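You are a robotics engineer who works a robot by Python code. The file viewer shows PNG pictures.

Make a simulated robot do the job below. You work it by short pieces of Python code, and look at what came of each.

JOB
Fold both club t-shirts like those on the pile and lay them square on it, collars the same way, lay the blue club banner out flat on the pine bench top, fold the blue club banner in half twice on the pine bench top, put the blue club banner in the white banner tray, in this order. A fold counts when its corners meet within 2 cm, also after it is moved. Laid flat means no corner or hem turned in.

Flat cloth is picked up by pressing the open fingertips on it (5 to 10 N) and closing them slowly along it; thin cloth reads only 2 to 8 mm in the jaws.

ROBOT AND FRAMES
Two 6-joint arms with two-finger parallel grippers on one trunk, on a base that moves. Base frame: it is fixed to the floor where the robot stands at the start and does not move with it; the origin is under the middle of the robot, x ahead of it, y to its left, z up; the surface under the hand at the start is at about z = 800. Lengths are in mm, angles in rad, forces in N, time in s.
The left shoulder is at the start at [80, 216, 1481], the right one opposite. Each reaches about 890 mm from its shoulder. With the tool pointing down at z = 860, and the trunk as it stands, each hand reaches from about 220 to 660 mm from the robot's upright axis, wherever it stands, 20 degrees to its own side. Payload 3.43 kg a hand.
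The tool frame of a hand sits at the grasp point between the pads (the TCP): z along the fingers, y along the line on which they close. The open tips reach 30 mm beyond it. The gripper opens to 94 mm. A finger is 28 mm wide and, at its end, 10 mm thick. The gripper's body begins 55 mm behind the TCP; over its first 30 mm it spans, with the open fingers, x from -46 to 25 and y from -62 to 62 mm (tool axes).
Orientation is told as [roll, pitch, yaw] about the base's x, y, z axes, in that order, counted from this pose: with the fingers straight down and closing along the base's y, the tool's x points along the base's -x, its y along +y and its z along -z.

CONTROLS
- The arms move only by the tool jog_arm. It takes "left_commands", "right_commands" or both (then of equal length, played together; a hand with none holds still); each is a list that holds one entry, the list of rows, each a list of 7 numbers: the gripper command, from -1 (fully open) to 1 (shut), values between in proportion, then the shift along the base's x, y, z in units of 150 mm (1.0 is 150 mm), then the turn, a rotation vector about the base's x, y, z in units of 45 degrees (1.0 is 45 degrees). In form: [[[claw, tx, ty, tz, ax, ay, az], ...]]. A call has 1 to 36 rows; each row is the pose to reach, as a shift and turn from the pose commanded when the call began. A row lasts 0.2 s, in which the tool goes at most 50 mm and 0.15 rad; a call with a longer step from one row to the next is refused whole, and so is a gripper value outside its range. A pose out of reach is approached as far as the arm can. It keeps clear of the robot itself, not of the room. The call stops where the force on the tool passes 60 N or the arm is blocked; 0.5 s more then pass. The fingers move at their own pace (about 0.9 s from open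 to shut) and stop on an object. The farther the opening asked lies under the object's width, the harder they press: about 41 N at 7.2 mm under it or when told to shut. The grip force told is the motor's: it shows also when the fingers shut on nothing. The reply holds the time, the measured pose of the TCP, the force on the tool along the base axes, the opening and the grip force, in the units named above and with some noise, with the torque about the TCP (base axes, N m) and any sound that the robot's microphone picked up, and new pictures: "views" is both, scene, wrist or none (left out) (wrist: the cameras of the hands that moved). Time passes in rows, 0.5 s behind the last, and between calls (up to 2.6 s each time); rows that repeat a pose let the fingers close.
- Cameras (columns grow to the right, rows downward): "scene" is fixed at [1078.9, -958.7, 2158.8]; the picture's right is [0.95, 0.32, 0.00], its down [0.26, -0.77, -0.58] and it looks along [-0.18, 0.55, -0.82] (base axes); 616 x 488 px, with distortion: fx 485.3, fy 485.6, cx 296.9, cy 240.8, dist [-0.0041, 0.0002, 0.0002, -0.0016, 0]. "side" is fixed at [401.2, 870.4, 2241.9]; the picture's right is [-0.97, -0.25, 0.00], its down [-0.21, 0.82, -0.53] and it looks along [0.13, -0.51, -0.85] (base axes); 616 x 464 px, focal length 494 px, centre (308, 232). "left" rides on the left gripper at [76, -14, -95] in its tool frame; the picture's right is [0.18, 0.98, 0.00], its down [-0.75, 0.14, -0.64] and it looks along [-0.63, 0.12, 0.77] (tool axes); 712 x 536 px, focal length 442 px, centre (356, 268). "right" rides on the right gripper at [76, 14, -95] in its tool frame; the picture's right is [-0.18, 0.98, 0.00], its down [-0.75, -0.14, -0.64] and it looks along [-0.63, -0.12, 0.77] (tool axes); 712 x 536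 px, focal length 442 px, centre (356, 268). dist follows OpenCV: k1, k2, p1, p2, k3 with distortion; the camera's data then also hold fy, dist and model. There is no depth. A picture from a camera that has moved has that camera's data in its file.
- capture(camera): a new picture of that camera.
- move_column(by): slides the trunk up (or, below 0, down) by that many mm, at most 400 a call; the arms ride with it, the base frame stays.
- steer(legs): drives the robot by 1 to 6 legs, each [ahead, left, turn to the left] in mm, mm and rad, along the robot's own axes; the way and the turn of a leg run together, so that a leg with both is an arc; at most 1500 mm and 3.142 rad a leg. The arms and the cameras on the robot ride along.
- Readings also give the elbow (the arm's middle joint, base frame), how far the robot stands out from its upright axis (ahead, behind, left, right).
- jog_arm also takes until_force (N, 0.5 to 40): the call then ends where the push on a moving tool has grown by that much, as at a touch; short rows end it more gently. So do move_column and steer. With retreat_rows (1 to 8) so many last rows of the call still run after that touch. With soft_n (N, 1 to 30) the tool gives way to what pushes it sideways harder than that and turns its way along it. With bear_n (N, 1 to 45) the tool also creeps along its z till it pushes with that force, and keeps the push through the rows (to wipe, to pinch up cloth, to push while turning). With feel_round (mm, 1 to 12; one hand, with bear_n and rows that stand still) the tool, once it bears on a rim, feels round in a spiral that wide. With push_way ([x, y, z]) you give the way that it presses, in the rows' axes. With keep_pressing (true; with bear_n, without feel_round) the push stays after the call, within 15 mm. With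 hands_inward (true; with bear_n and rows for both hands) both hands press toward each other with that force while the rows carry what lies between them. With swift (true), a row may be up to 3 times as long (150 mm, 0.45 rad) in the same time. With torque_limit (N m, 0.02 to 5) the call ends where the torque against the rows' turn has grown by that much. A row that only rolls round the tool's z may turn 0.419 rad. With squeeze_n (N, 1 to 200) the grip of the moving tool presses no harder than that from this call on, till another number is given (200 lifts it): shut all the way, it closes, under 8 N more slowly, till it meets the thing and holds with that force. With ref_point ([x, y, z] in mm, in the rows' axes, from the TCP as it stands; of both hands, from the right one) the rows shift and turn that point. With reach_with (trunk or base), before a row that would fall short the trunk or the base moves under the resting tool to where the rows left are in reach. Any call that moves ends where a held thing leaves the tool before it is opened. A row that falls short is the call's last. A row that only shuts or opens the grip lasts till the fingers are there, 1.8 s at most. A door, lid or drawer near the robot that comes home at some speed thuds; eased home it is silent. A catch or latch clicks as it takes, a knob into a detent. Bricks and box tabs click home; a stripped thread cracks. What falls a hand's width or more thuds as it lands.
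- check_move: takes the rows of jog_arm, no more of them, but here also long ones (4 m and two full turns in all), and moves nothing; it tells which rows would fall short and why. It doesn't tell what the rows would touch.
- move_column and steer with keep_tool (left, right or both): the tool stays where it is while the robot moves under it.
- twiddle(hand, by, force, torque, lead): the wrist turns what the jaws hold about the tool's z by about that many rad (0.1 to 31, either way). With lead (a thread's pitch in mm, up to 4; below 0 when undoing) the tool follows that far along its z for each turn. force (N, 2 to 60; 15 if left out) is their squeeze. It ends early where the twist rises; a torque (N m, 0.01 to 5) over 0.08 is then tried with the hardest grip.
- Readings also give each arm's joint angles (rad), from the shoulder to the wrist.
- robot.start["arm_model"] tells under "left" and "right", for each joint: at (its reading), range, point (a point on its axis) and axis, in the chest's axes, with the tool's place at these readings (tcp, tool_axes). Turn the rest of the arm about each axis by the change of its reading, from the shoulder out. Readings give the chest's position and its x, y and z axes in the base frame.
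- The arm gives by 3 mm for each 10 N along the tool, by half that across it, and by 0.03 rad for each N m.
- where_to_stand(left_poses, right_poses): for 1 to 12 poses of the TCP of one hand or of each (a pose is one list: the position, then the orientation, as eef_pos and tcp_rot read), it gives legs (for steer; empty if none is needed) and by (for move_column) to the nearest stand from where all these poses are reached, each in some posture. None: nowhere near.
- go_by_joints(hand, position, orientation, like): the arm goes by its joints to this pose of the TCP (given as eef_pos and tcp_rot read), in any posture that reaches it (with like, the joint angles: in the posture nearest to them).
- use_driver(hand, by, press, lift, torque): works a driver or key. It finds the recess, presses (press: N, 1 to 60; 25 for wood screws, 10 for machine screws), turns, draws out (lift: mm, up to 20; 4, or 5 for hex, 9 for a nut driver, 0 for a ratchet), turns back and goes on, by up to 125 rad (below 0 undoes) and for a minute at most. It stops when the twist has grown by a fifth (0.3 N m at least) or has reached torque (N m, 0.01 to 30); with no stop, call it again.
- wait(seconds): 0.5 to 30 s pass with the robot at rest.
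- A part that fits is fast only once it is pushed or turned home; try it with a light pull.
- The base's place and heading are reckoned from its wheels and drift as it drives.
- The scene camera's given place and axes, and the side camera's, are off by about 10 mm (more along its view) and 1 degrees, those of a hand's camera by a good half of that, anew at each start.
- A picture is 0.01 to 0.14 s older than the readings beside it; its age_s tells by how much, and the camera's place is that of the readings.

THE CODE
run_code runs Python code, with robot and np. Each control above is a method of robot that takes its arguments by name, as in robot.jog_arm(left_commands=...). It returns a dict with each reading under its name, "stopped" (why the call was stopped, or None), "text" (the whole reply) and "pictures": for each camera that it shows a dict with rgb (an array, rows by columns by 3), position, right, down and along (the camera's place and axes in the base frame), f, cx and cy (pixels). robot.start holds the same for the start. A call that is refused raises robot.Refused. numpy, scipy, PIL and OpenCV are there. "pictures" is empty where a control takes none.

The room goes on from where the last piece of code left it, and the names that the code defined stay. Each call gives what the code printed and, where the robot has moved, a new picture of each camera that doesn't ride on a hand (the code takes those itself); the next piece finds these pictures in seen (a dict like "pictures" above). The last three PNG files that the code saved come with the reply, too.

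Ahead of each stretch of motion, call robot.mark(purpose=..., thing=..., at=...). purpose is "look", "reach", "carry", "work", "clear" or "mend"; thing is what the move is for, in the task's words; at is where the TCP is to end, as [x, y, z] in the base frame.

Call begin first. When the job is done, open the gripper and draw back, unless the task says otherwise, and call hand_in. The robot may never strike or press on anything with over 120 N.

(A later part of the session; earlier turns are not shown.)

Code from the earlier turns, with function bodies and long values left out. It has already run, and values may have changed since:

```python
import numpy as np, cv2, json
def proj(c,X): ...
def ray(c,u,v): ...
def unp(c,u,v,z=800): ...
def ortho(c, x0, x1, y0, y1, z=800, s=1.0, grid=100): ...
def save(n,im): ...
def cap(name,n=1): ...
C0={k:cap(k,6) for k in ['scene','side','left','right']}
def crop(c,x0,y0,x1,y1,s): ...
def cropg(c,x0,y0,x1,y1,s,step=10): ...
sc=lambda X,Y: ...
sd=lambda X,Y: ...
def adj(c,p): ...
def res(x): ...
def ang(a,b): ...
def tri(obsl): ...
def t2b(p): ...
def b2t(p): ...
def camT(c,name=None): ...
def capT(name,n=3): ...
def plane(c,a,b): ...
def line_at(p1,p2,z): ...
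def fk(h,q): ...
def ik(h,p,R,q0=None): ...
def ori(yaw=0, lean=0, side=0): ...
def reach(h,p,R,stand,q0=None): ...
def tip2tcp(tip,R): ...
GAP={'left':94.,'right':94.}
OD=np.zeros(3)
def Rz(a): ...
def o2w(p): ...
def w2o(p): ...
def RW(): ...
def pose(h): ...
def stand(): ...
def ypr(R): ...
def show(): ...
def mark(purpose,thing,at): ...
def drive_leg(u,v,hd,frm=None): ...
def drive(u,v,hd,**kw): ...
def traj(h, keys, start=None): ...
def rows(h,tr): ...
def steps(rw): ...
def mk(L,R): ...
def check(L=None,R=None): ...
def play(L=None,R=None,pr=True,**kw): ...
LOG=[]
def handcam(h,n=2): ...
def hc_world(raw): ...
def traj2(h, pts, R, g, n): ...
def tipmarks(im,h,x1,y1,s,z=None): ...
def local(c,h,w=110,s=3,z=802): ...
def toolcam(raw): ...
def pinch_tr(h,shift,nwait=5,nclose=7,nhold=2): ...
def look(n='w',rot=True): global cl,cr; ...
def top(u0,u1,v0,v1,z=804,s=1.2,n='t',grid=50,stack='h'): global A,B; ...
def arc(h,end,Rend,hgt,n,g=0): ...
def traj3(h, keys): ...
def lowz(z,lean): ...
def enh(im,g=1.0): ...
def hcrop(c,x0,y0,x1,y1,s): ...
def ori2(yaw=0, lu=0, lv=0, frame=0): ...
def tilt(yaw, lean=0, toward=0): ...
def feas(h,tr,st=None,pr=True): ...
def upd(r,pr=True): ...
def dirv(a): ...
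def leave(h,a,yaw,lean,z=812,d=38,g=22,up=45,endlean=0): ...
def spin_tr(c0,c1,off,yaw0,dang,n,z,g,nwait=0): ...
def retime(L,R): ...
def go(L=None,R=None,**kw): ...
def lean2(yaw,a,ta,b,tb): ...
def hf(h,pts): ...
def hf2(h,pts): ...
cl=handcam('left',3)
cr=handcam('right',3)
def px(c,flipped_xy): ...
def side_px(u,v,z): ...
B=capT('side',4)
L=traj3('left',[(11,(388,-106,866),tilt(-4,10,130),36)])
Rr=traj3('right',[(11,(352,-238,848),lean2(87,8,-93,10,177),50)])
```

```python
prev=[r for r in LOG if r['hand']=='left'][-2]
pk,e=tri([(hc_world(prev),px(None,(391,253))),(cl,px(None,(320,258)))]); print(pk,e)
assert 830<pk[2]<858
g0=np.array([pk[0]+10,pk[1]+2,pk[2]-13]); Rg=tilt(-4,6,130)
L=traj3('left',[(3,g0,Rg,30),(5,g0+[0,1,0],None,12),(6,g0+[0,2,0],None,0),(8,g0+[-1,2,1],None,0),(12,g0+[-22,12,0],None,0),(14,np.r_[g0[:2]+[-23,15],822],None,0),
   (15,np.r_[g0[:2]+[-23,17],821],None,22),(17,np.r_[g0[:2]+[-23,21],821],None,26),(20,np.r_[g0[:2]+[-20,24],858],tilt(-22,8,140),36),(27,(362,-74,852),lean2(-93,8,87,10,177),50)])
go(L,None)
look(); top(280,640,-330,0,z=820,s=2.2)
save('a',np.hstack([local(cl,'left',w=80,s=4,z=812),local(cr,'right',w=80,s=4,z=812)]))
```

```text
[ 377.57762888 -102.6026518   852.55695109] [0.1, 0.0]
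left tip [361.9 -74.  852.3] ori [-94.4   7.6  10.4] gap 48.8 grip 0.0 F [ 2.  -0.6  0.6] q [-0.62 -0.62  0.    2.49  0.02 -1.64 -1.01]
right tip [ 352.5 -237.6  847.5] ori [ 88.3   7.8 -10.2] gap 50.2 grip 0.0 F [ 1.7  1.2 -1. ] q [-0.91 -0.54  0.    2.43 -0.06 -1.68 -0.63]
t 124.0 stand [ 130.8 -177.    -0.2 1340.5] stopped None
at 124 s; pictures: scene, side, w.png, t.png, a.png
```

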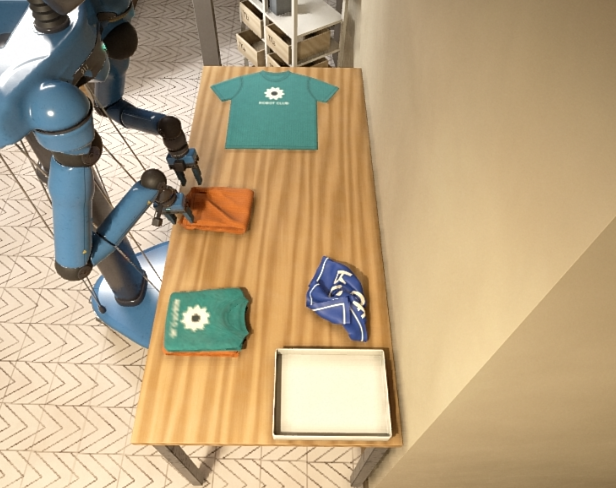

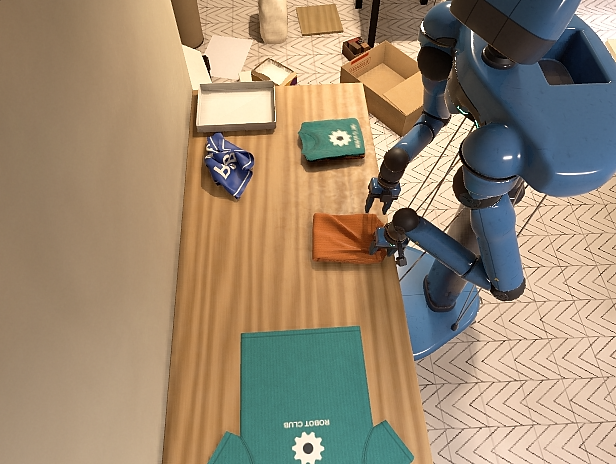

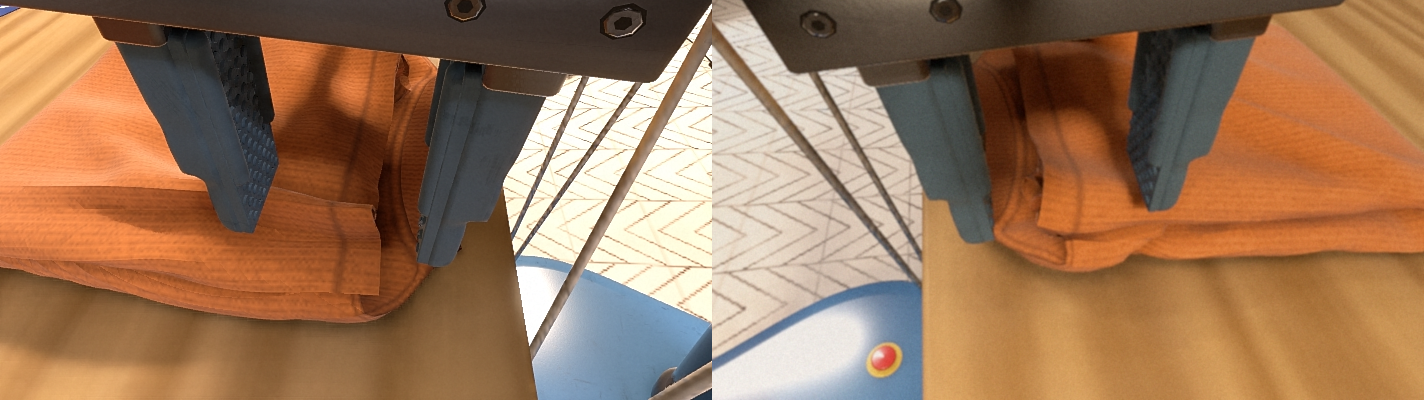

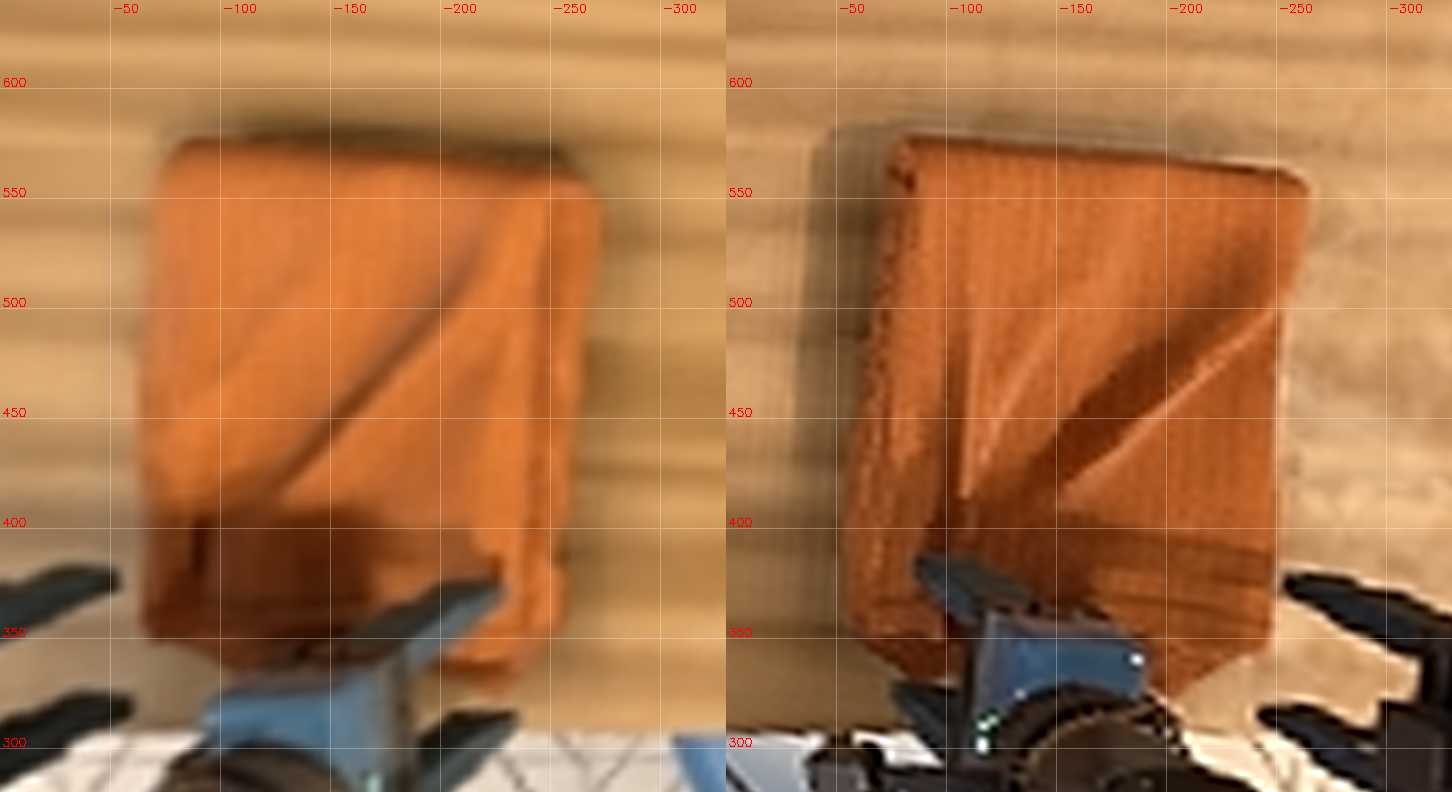

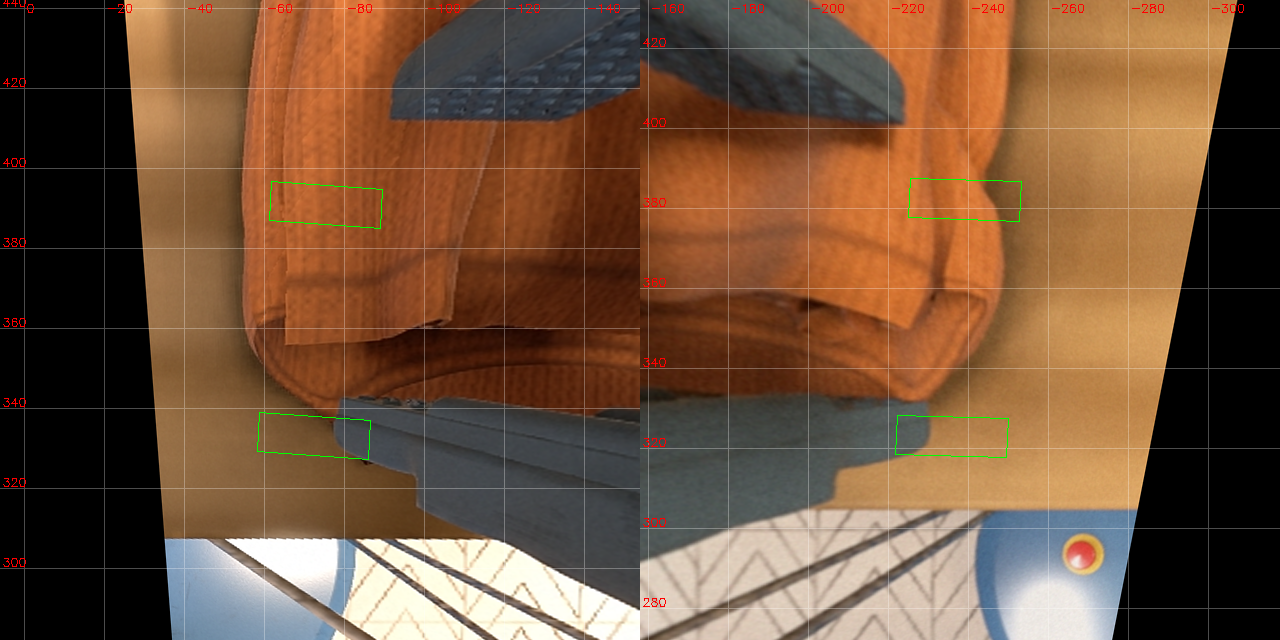

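```python
def RC(h,l,o=3): return lean2(-93,o,87,l,177) if h=='left' else lean2(87,o,-93,l,177)
play(traj3('left',[(3,(353,-81,817),RC('left',10),52)]),traj3('right',[(3,(345,-213,817),RC('right',10),54)]),pr=False)
def clamp_tr(h,pre,shift,l0,l1,RCf,nwait=5,npre=2,nclose=8,nhold=2):
    p,R=pose(h); g=GAP[h]; tr=[(p,RCf(h,l0),g)]*nwait; pre=np.array(pre,float)
    tr+=[(p+pre*(i+1)/npre,RCf(h,l0),g) for i in range(npre)]
    for i in range(1,nclose+1):
        s=i/nclose; gg=g*(1-s)
        tr.append((p+pre+np.array(shift)*s,RCf(h,l0+(l1-l0)*s),gg if gg>=12 else 0))
    return tr+[tr[-1]]*nhold
mark('reach','orange club t-shirt',(368,-81,837))
play(clamp_tr('left',(0,1,0),20*dirv(-3),10,16,RC),clamp_tr('right',(0,-9,0),21*dirv(-3),10,16,RC),bear_n=10)
look(); top(280,640,-330,0,z=820,s=2)
```

```text
| left_mean force: [-1.99, -0.44, 9.65] | right_mean force: [-0.53, 2.02, 8.5]
left tip [375.  -82.8 806.7] ori [-93.7   3.2  15.9] gap 7.3 grip 16.9 F [-1.6  0.1  9.4] q [-0.8  -0.6   0.    2.33 -0.15 -1.48 -0.83]
right tip [ 367.9 -221.5  806.8] ori [ 87.8   2.8 -16.5] gap 6.6 grip 30.8 F [ 0.8  2.4 10.9] q [-1.07 -0.47  0.    2.26 -0.23 -1.61 -0.48]
t 129.0 stand [ 130.4 -179.3   -0.2 1340.7] stopped None
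at 129 s; pictures: scene, side, w.png, t.png
```

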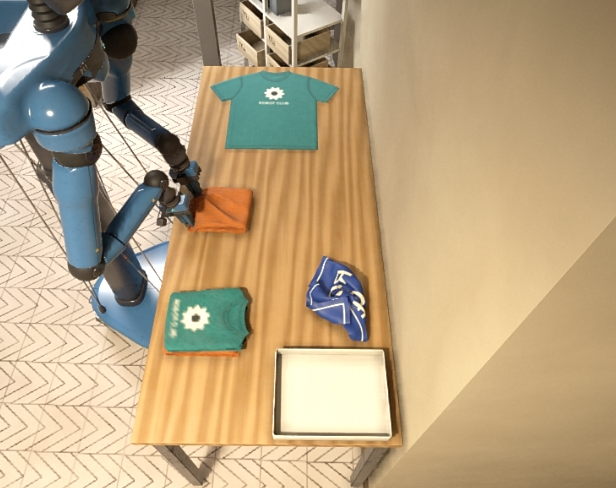

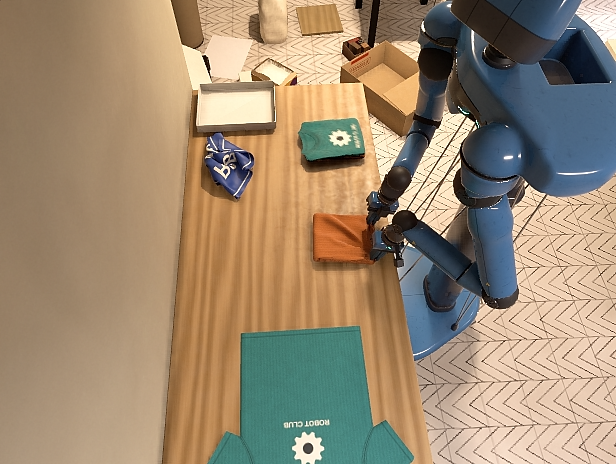

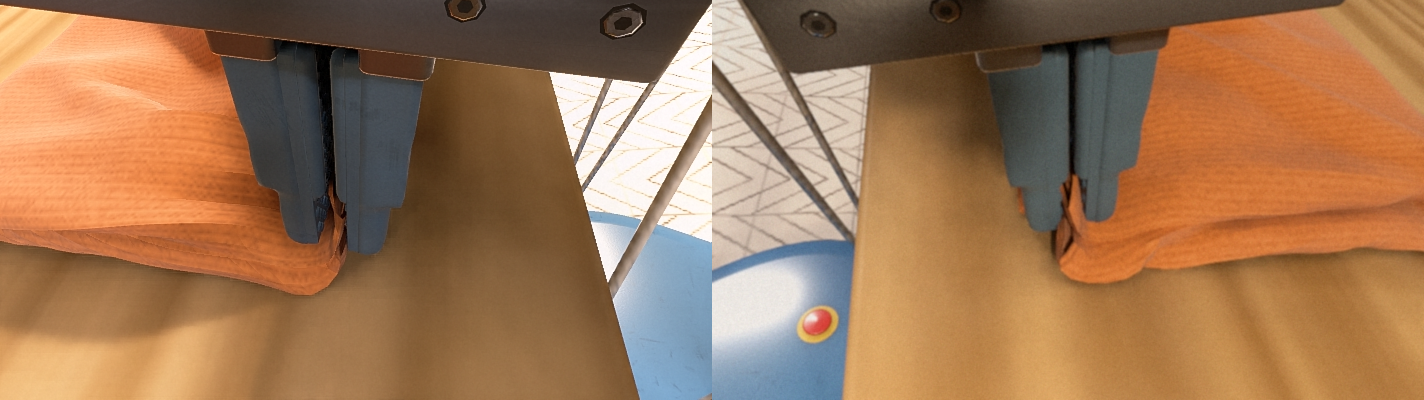

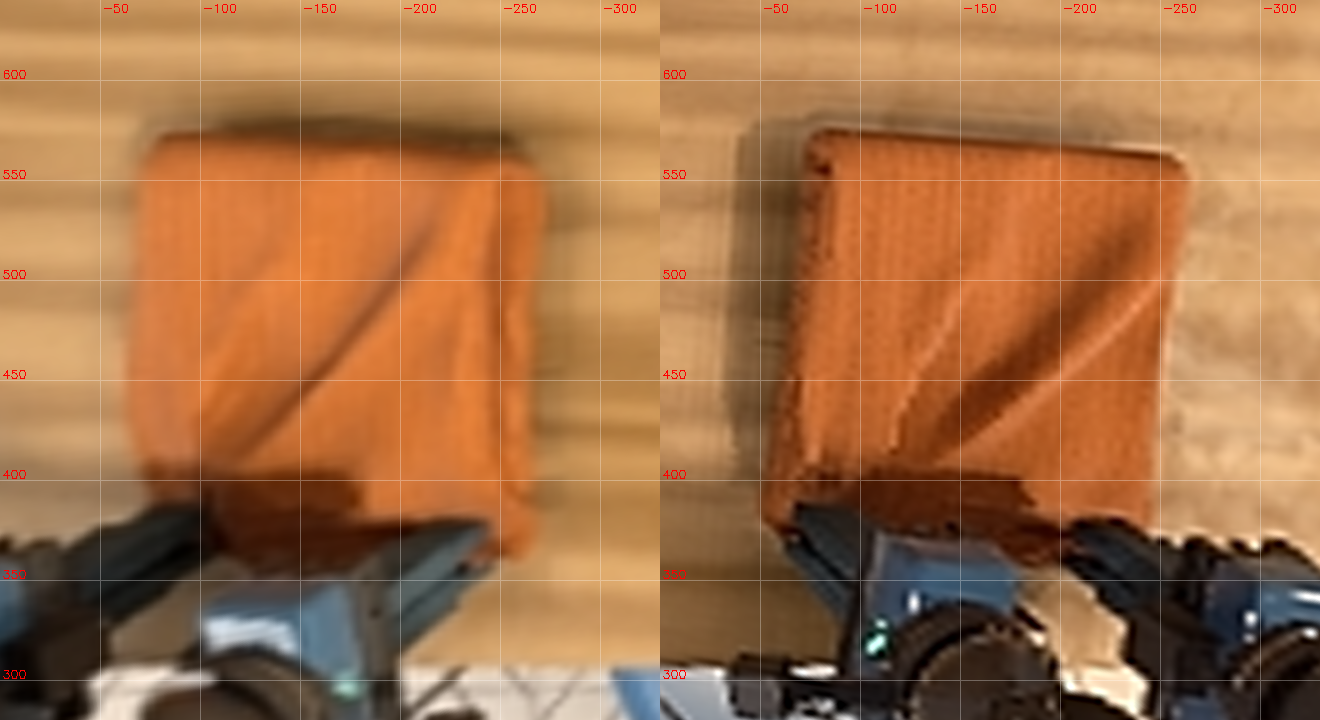

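```python
A0=camT(C0['scene'],'scene'); B0=camT(C0['side'],'side')
save('f',np.hstack([ortho(A0,-900,700,-1700,1300,z=0,s=0.26,grid=200),ortho(B0,-900,700,-1700,1300,z=0,s=0.26,grid=200)]))
pl,_=pose('left'); pr_,_=pose('right')
mark('carry','orange club t-shirt',(470,-87,1085))
go(traj3('left',[(2,pl+[8,-0.5,18],RC('left',16),0),(6,(474,-87.5,910),RC('left',22),0)]),traj3('right',[(2,pr_+[8,-0.5,18],RC('right',16),0),(6,(467,-227.5,910),RC('right',22),0)]))
upd(robot.move_column(by=155)); show()
look()
A=capT('scene'); B=capT('side')
save('b',np.hstack([hcrop(A,140,100,300,260,4)[::-1,::-1],hcrop(B,280,130,440,290,4)[::-1,::-1]]))
```

```text
left tip [473.9 -86.7 907.1] ori [-94.2   2.6  22.1] gap 4.6 grip 40.8 F [ 2.2  0.6 -1.7] q [-0.56 -0.33  0.    2.47 -0.14 -1.77 -1.13]
right tip [ 467.7 -227.9  904.3] ori [ 88.3   2.6 -21.4] gap 5.9 grip 28.3 F [ 0.5  2.1 -0.2] q [-0.75 -0.25  0.    2.4  -0.24 -1.84 -0.88]
t 131.8 stand [ 130.4 -179.4   -0.2 1340.5] stopped None
left tip [ 474.4  -86.9 1060.9] ori [-94.2   2.6  22. ] gap 4.6 grip 41.2 F [ 1.9 -0.6 -1.4] q [-0.56 -0.33  0.    2.46 -0.14 -1.77 -1.13]
right tip [ 467.7 -227.8 1059.4] ori [ 88.3   2.6 -21.4] gap 5.9 grip 28.5 F [ 0.6  0.2 -0.4] q [-0.75 -0.25  0.    2.4  -0.24 -1.84 -0.88]
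t 134.3 stand [ 130.3 -179.4   -0.2 1495.5] stopped None
at 135 s; pictures: scene, side, f.png, w.png, b.png
```

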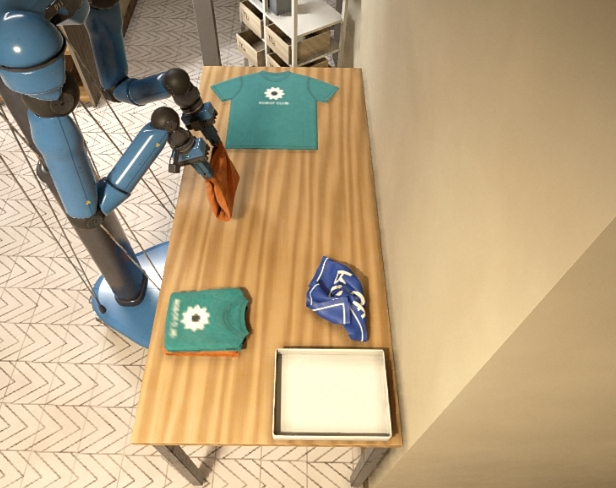

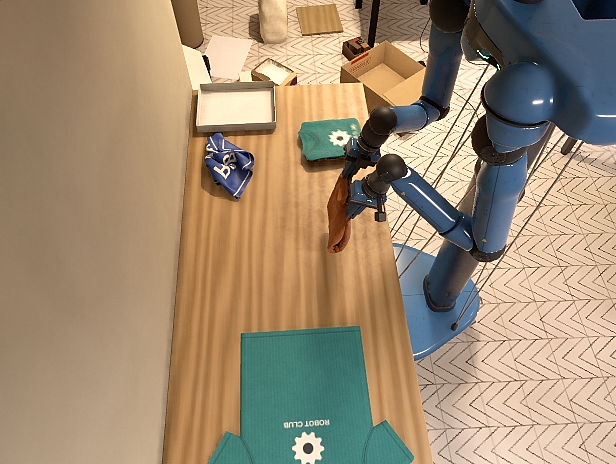

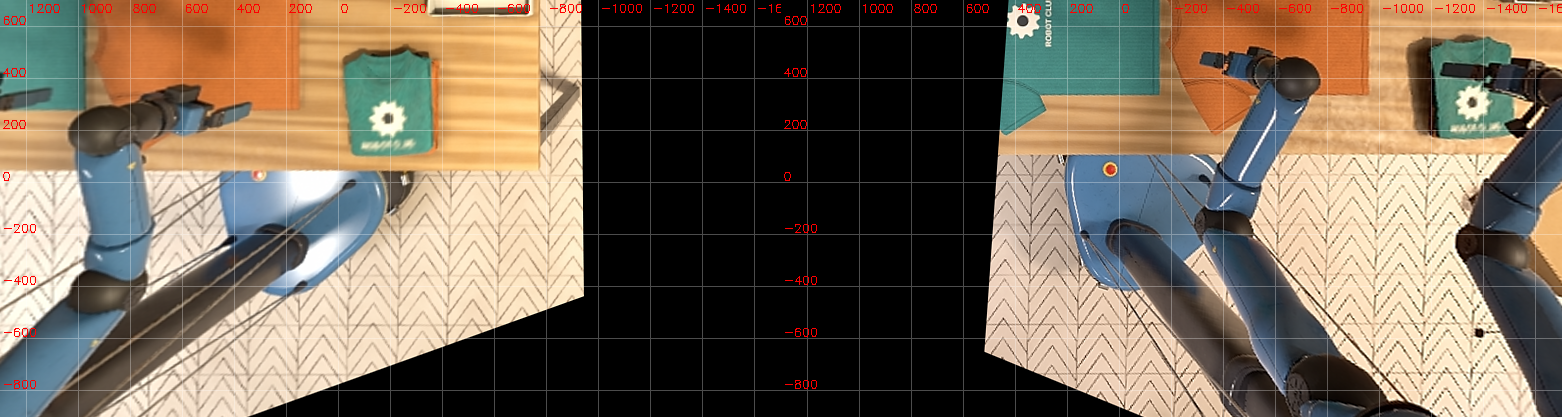

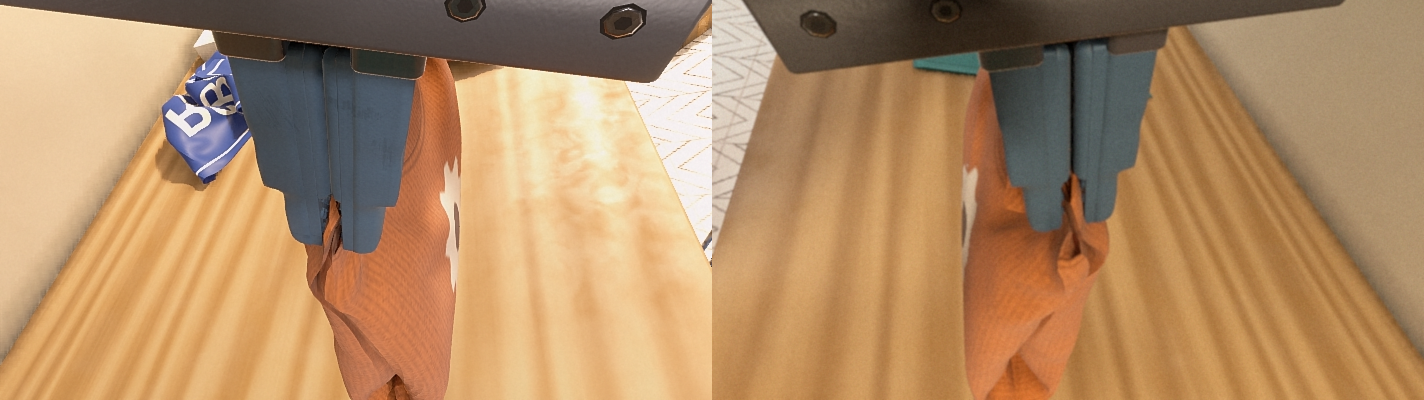

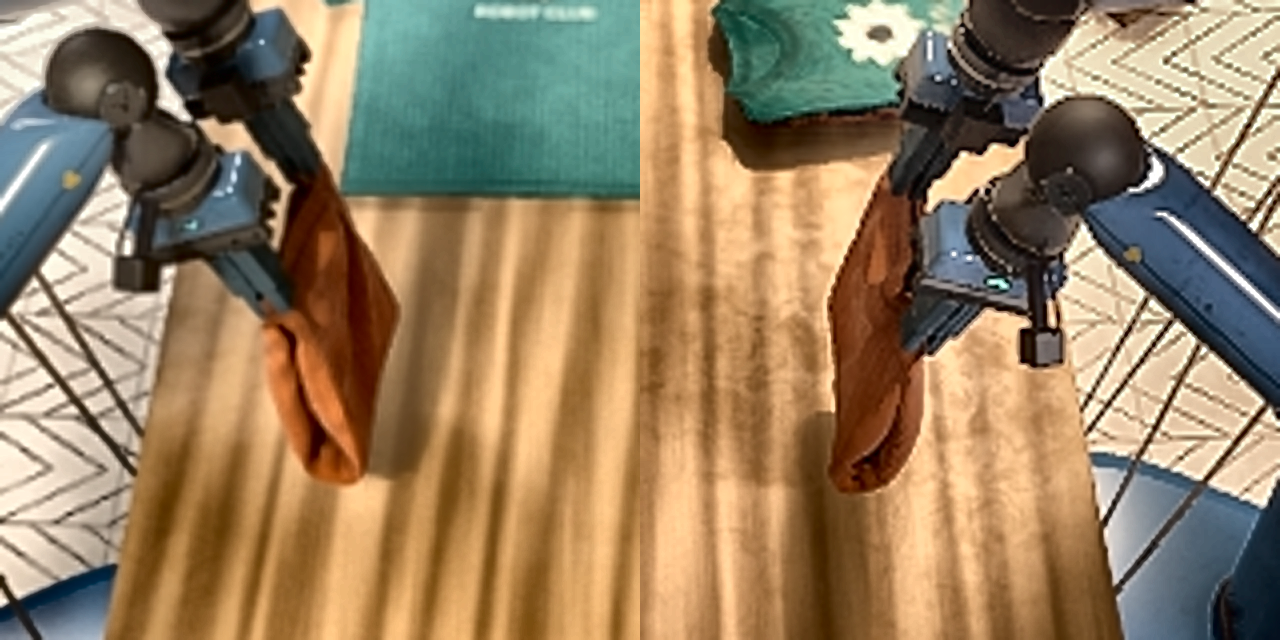

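```python
def at_v(c,uv,v):
    d=ray(c,*uv); return c['position']+d*(v-c['position'][1])/d[1]
print('bottom',at_v(A,(140+340/4-.5,100+483/4-.5),-250).round(0),at_v(B,(280+215/4-.5,130+490/4-.5),-66).round(0))
mark('carry','orange club t-shirt',(390,-480,1088))
drive(55,-565,0); show()
look()
A=capT('scene'); B=capT('side')
def overlay_arm(c):
    im=c['rgb'].copy()
    for h in('left','right'):
        p,R=pose(h)
        for k,col in((0,(0,255,0)),(-235,(255,0,255))):
            q=proj(c,p+k*R[:,2]); cv2.circle(im,(int(round(q[0])),int(round(q[1]))),1,col,-1)
    return im
save('a',np.hstack([ortho(cl,300,660,-760,-400,z=834,s=2,grid=50),ortho(cr,300,660,-760,-400,z=834,s=2,grid=50)]))
```

```text
bottom [ 493. -250.  864.] [512. -66. 886.]
left tip [ 395.6 -476.8 1061.1] ori [-94.5   2.7  22. ] gap 4.6 grip 41.5 F [ 1.5 -0.3 -1.9] q [-0.55 -0.33  0.    2.47 -0.14 -1.77 -1.13]
right tip [ 388.2 -617.9 1059.3] ori [ 88.    2.5 -21.4] gap 5.9 grip 27.8 F [-0.8 -0.6 -0.5] q [-0.75 -0.25  0.    2.4  -0.24 -1.84 -0.88]
t 138.0 stand [  52.5 -571.5   -0.5 1495.5] stopped None
at 138 s; pictures: scene, side, w.png, a.png
```

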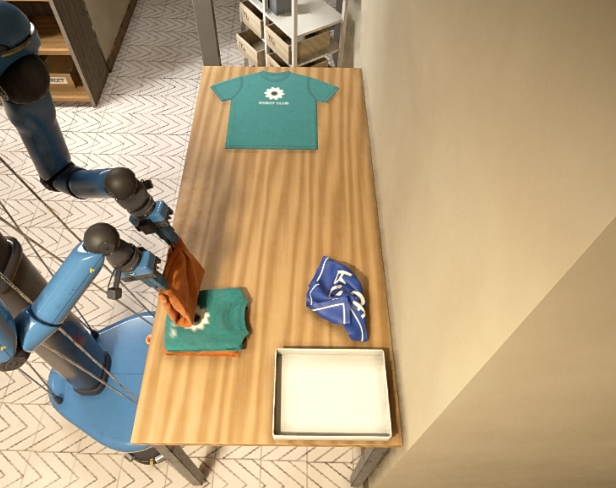

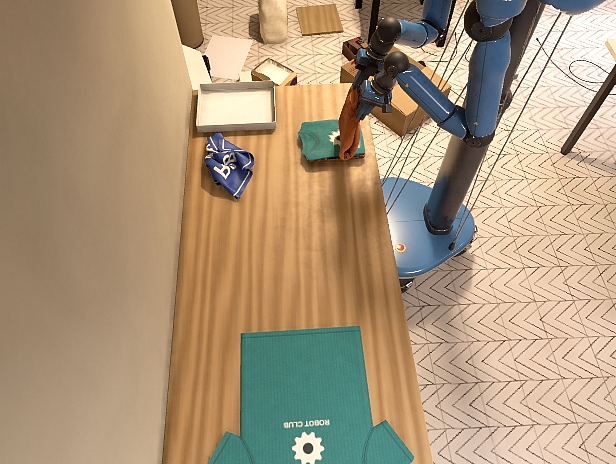

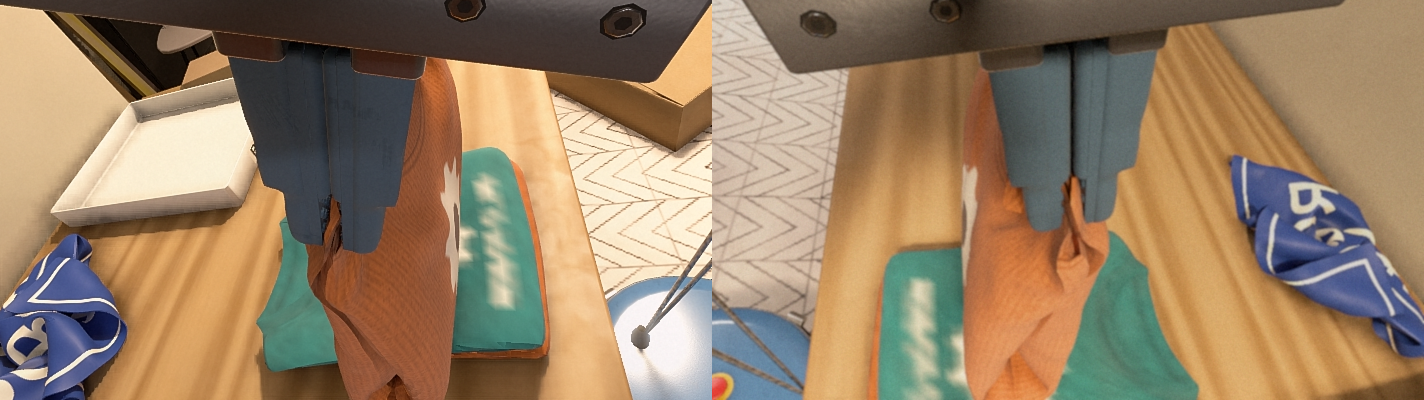

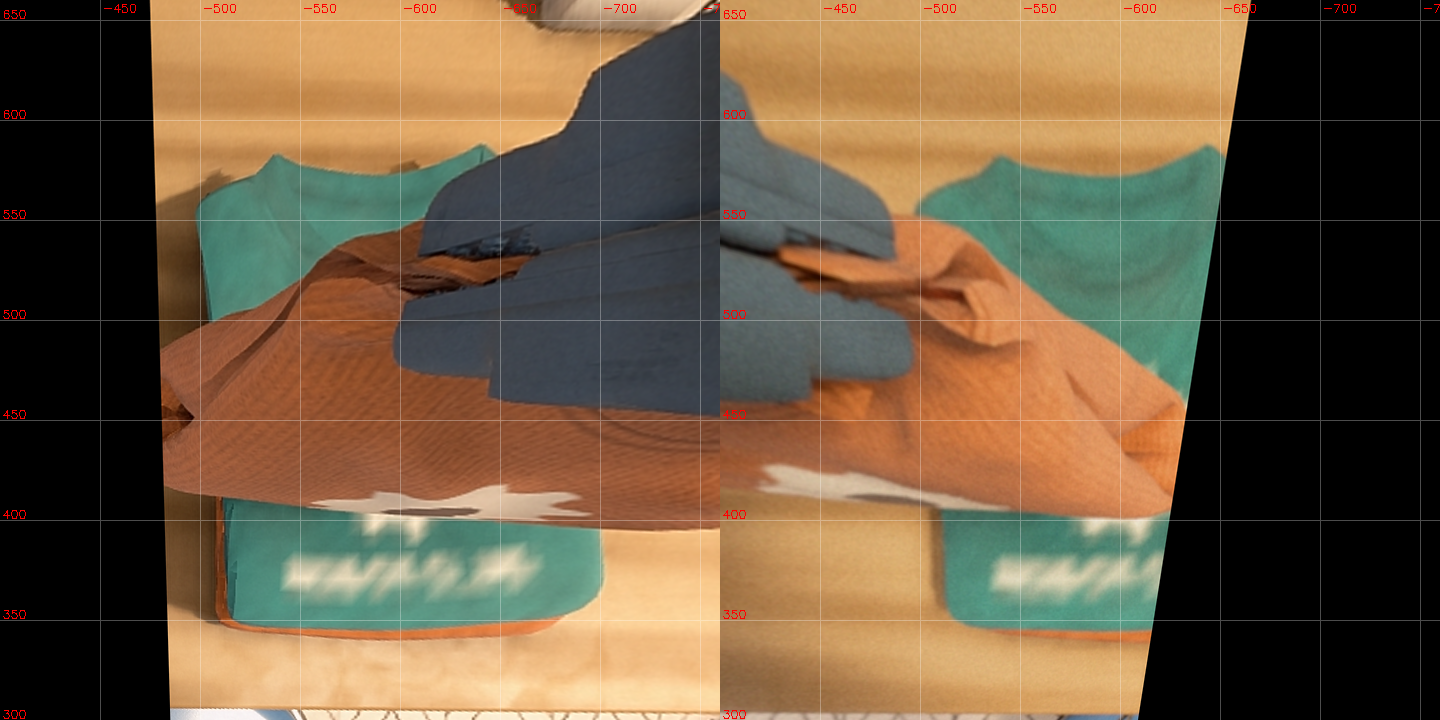

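```python
OD[:2]+=[5,6]
def pair(keys,half,ang,o=3):
    out={}
    for h,sg in(('left',1),('right',-1)):
        yaw,ta=(-90+ang,90+ang) if sg>0 else (90+ang,-90+ang)
        out[h]=traj3(h,[(n,np.array(p,float)+sg*half*dirv(90+ang),lean2(yaw,o,ta,l,180+ang),g) for n,p,l,g in keys])
    return out['left'],out['right']
keys=[(5,(326,-600,1046),20,0),(7,(345,-599.5,1030),17,0),(10,(408,-597,996),10,0),(13,(470,-594.5,941),2,0),(16,(516,-592.5,887),-8,0),(19,(541,-591.5,856),-16,0)]
L,Rr=pair(keys,70.5,2.2)
feas('left',L);feas('right',Rr)
mark('carry','orange club t-shirt',(548,-521,885))
go(L,Rr)
look(); top(280,680,-780,-420,z=848,s=2)
```

```text
left err 0.0 at 6 qmin [-1.01 -0.39  0.    0.93 -0.29 -1.85 -1.21] qmax [-0.32  0.43  0.    2.49  0.15 -1.61 -0.63]
right err 0.0 at 0 qmin [-0.77 -0.54  0.    0.95 -0.23 -1.82 -1.38] qmax [-0.24  0.42  0.    2.55  0.1  -1.64 -0.87]
left tip [ 537.9 -523.7  857.1] ori [-87.    2.9 -16. ] gap 4.6 grip 40.9 F [-0.1 -0.2  2.3] q [-0.33  0.44  0.    0.93  0.15 -1.61 -1.2 ]
right tip [ 542.6 -664.1  856.8] ori [91.3  3.  16. ] gap 5.9 grip 27.9 F [1.3 0.6 2.6] q [-0.22  0.41  0.    0.98  0.1  -1.65 -1.39]
t 142.6 stand [  57.4 -566.    -0.5 1495.6] stopped None
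at 143 s; pictures: scene, side, w.png, t.png
```

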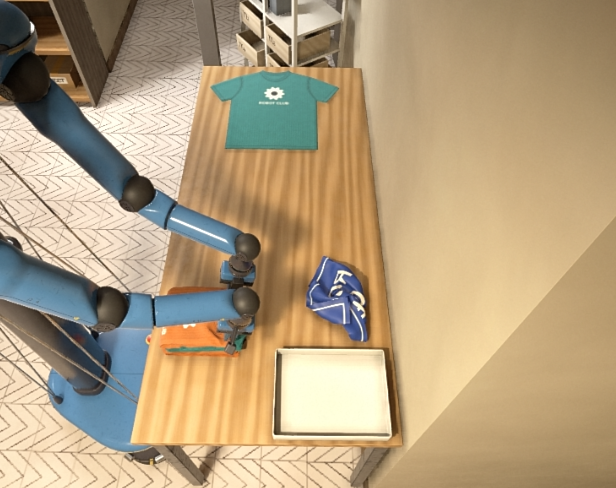

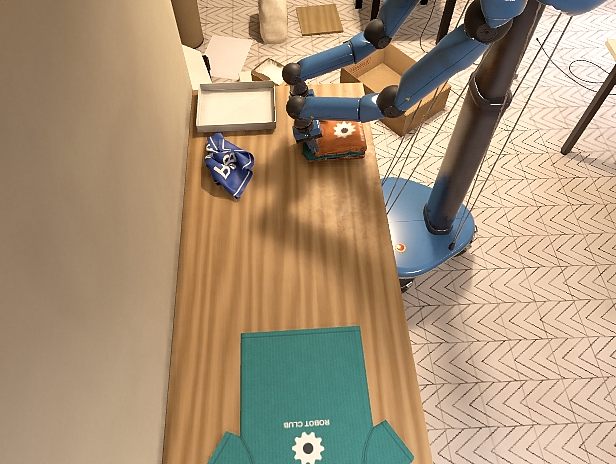

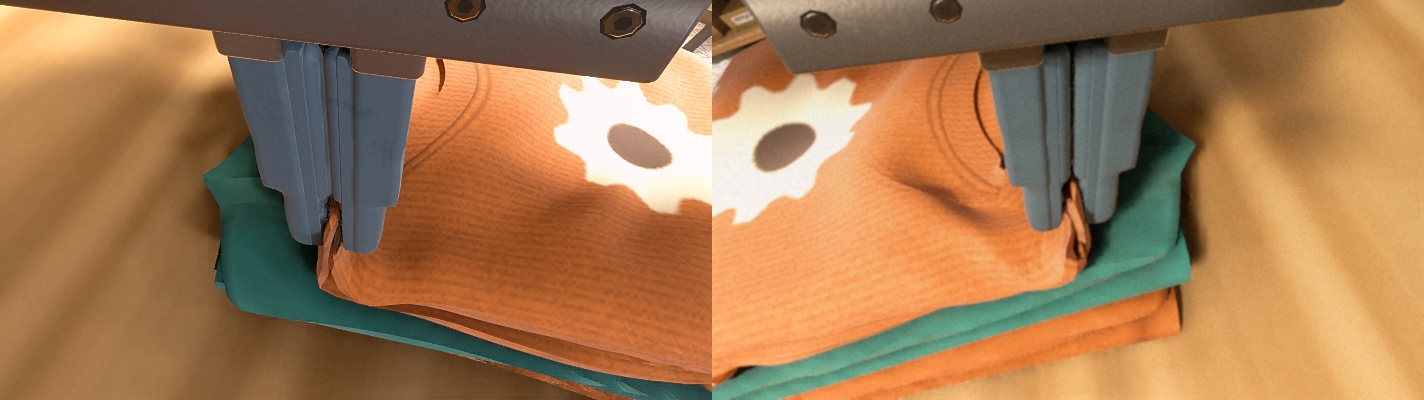

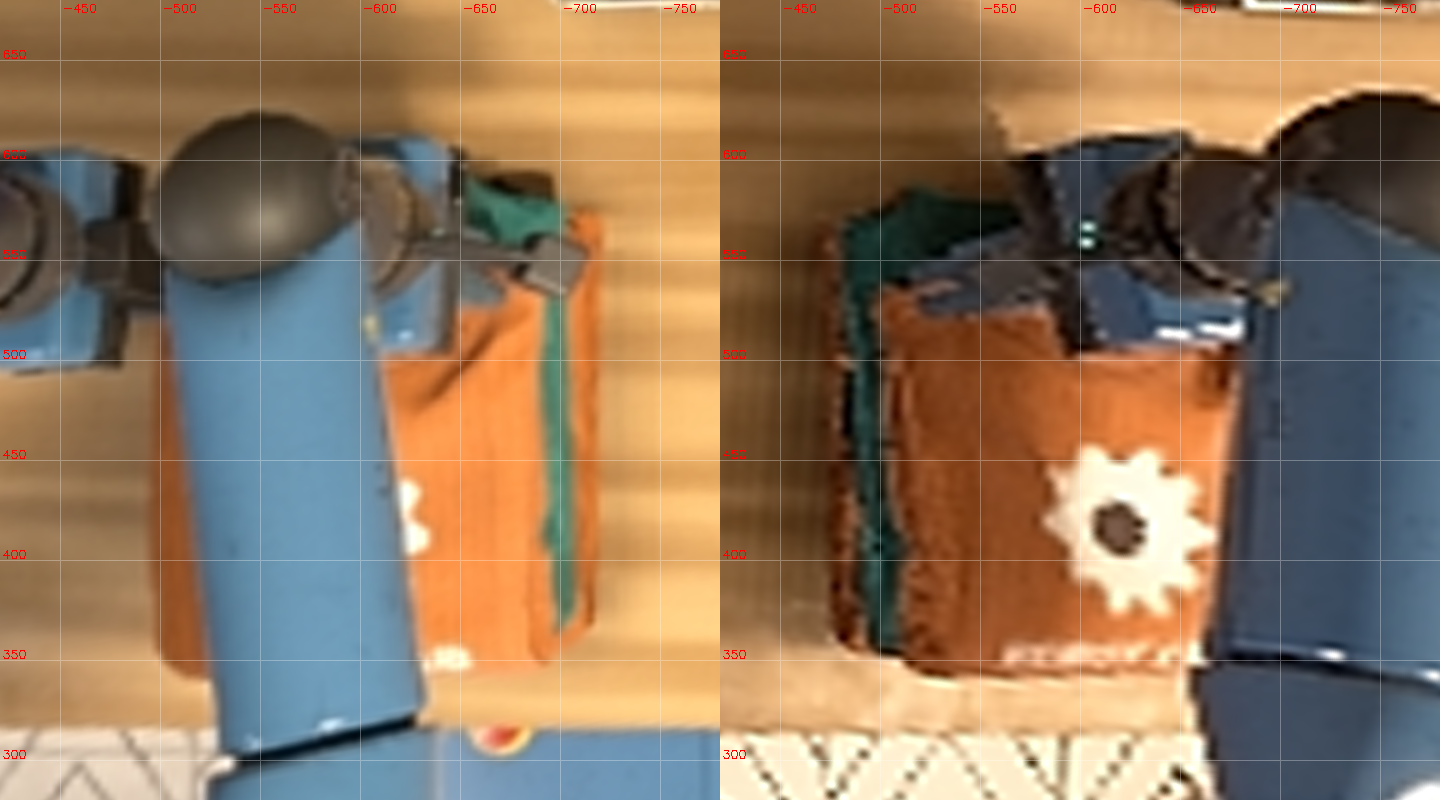

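```python
keys=[(2,(547,-593,856),-18,0),(3,(548,-593,856),-15,24),(4,(553,-592.5,855.5),-10,24),(8,(600,-591,853),-3,24),(11,(615,-590,900),0,30)]
L,Rr=pair(keys,71,2.2)
mark('clear','orange club t-shirt',(615,-519,930))
go(L,Rr)
look(); top(280,680,-780,-420,z=855,s=2)
```

```text
left tip [ 612.  -517.5  899.1] ori [-87.8   3.   -0.1] gap 30.7 grip 0.0 F [ 2.6 -0.3  0.2] q [-0.32  0.42  0.    1.12  0.05 -1.52 -1.21]
right tip [ 618.  -659.7  900. ] ori [92.   3.1  0.3] gap 31.0 grip 0.0 F [ 0.3 -1.1 -2. ] q [-0.22  0.41  0.    1.14  0.05 -1.55 -1.39]
t 146.6 stand [  57.4 -566.    -0.5 1495.5] stopped None
at 147 s; pictures: scene, side, w.png, t.png
```

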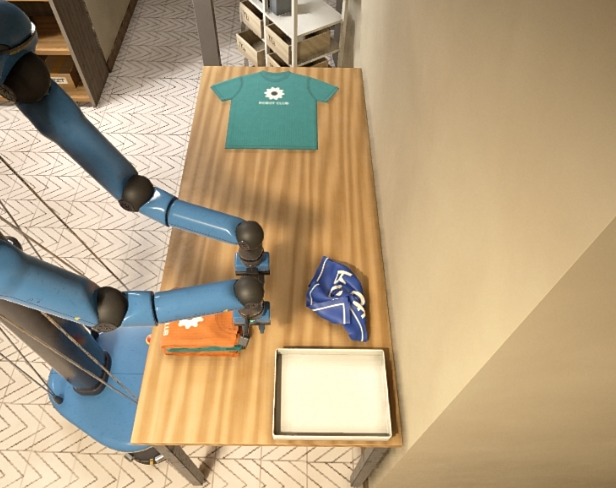

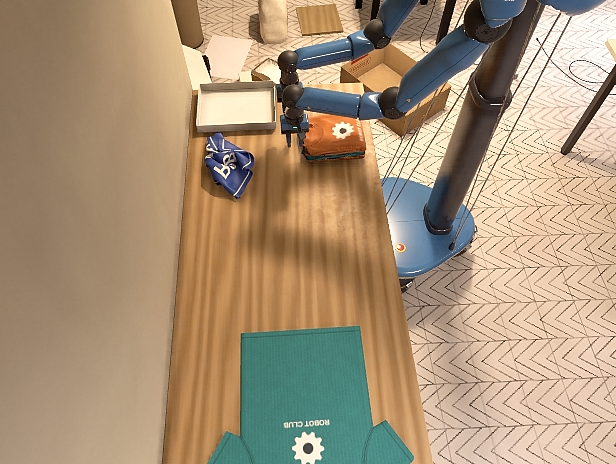

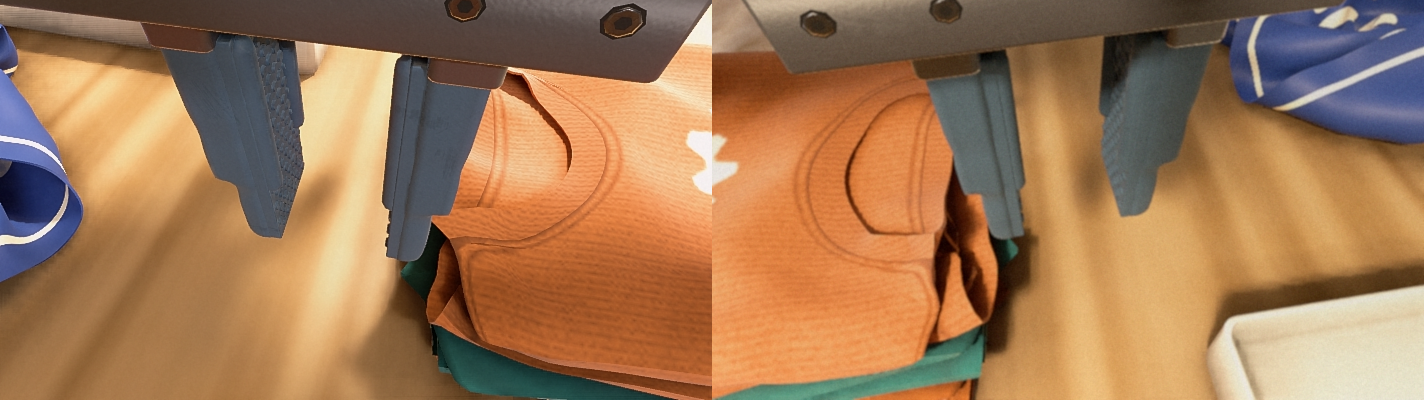

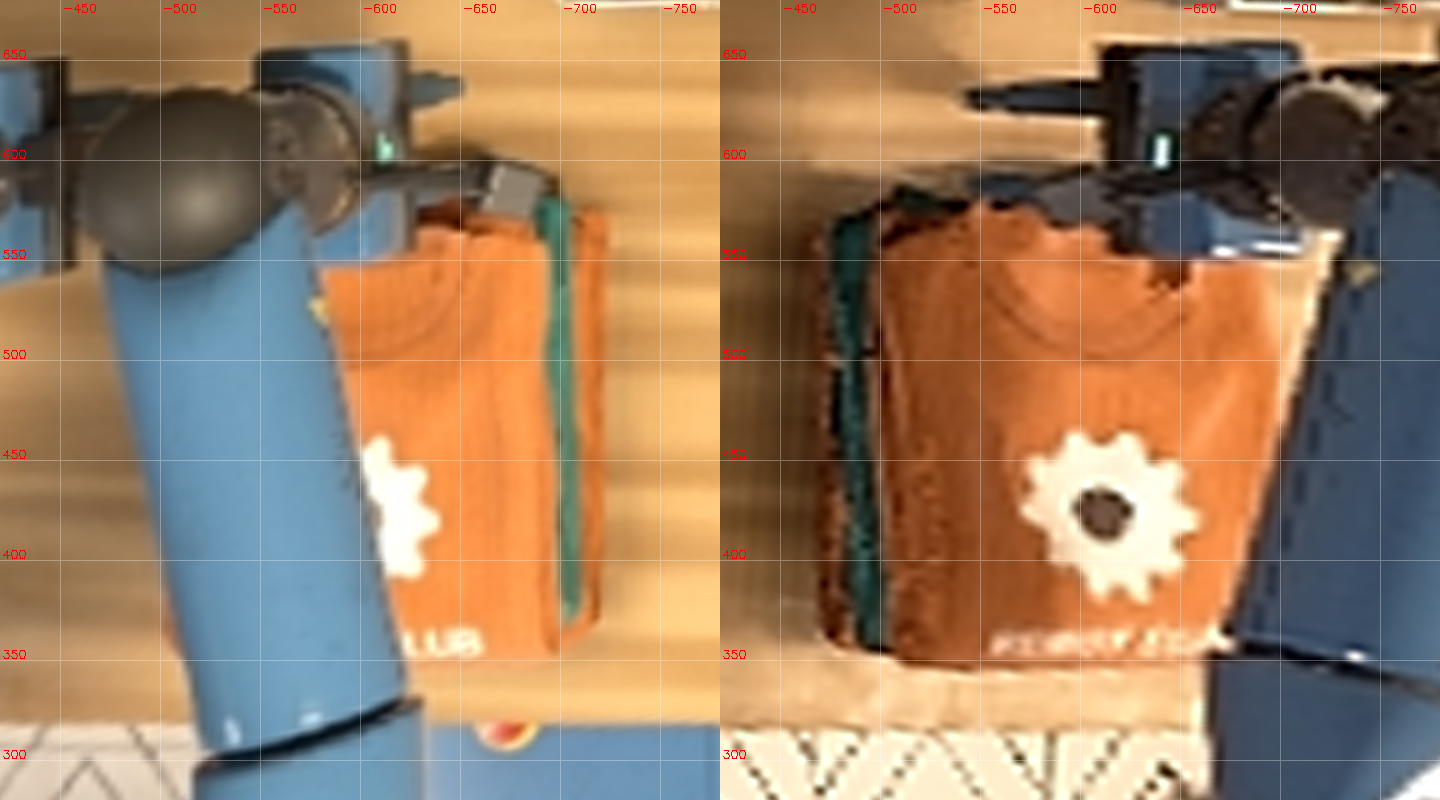

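```python
cl=handcam('left',3); cr=handcam('right',3)
save('a',np.hstack([hcrop(cl,0,0,340,360,2.2),hcrop(cr,372,0,712,360,2.2)]))
save('b',np.hstack([ortho(cl,460,640,-700,-480,z=855,s=3.3,grid=20)[:594,:726],ortho(cr,460,640,-720,-500,z=855,s=3.3,grid=20)[:594,:726]]))
```

```text
at 147 s; pictures: a.png, b.png
```

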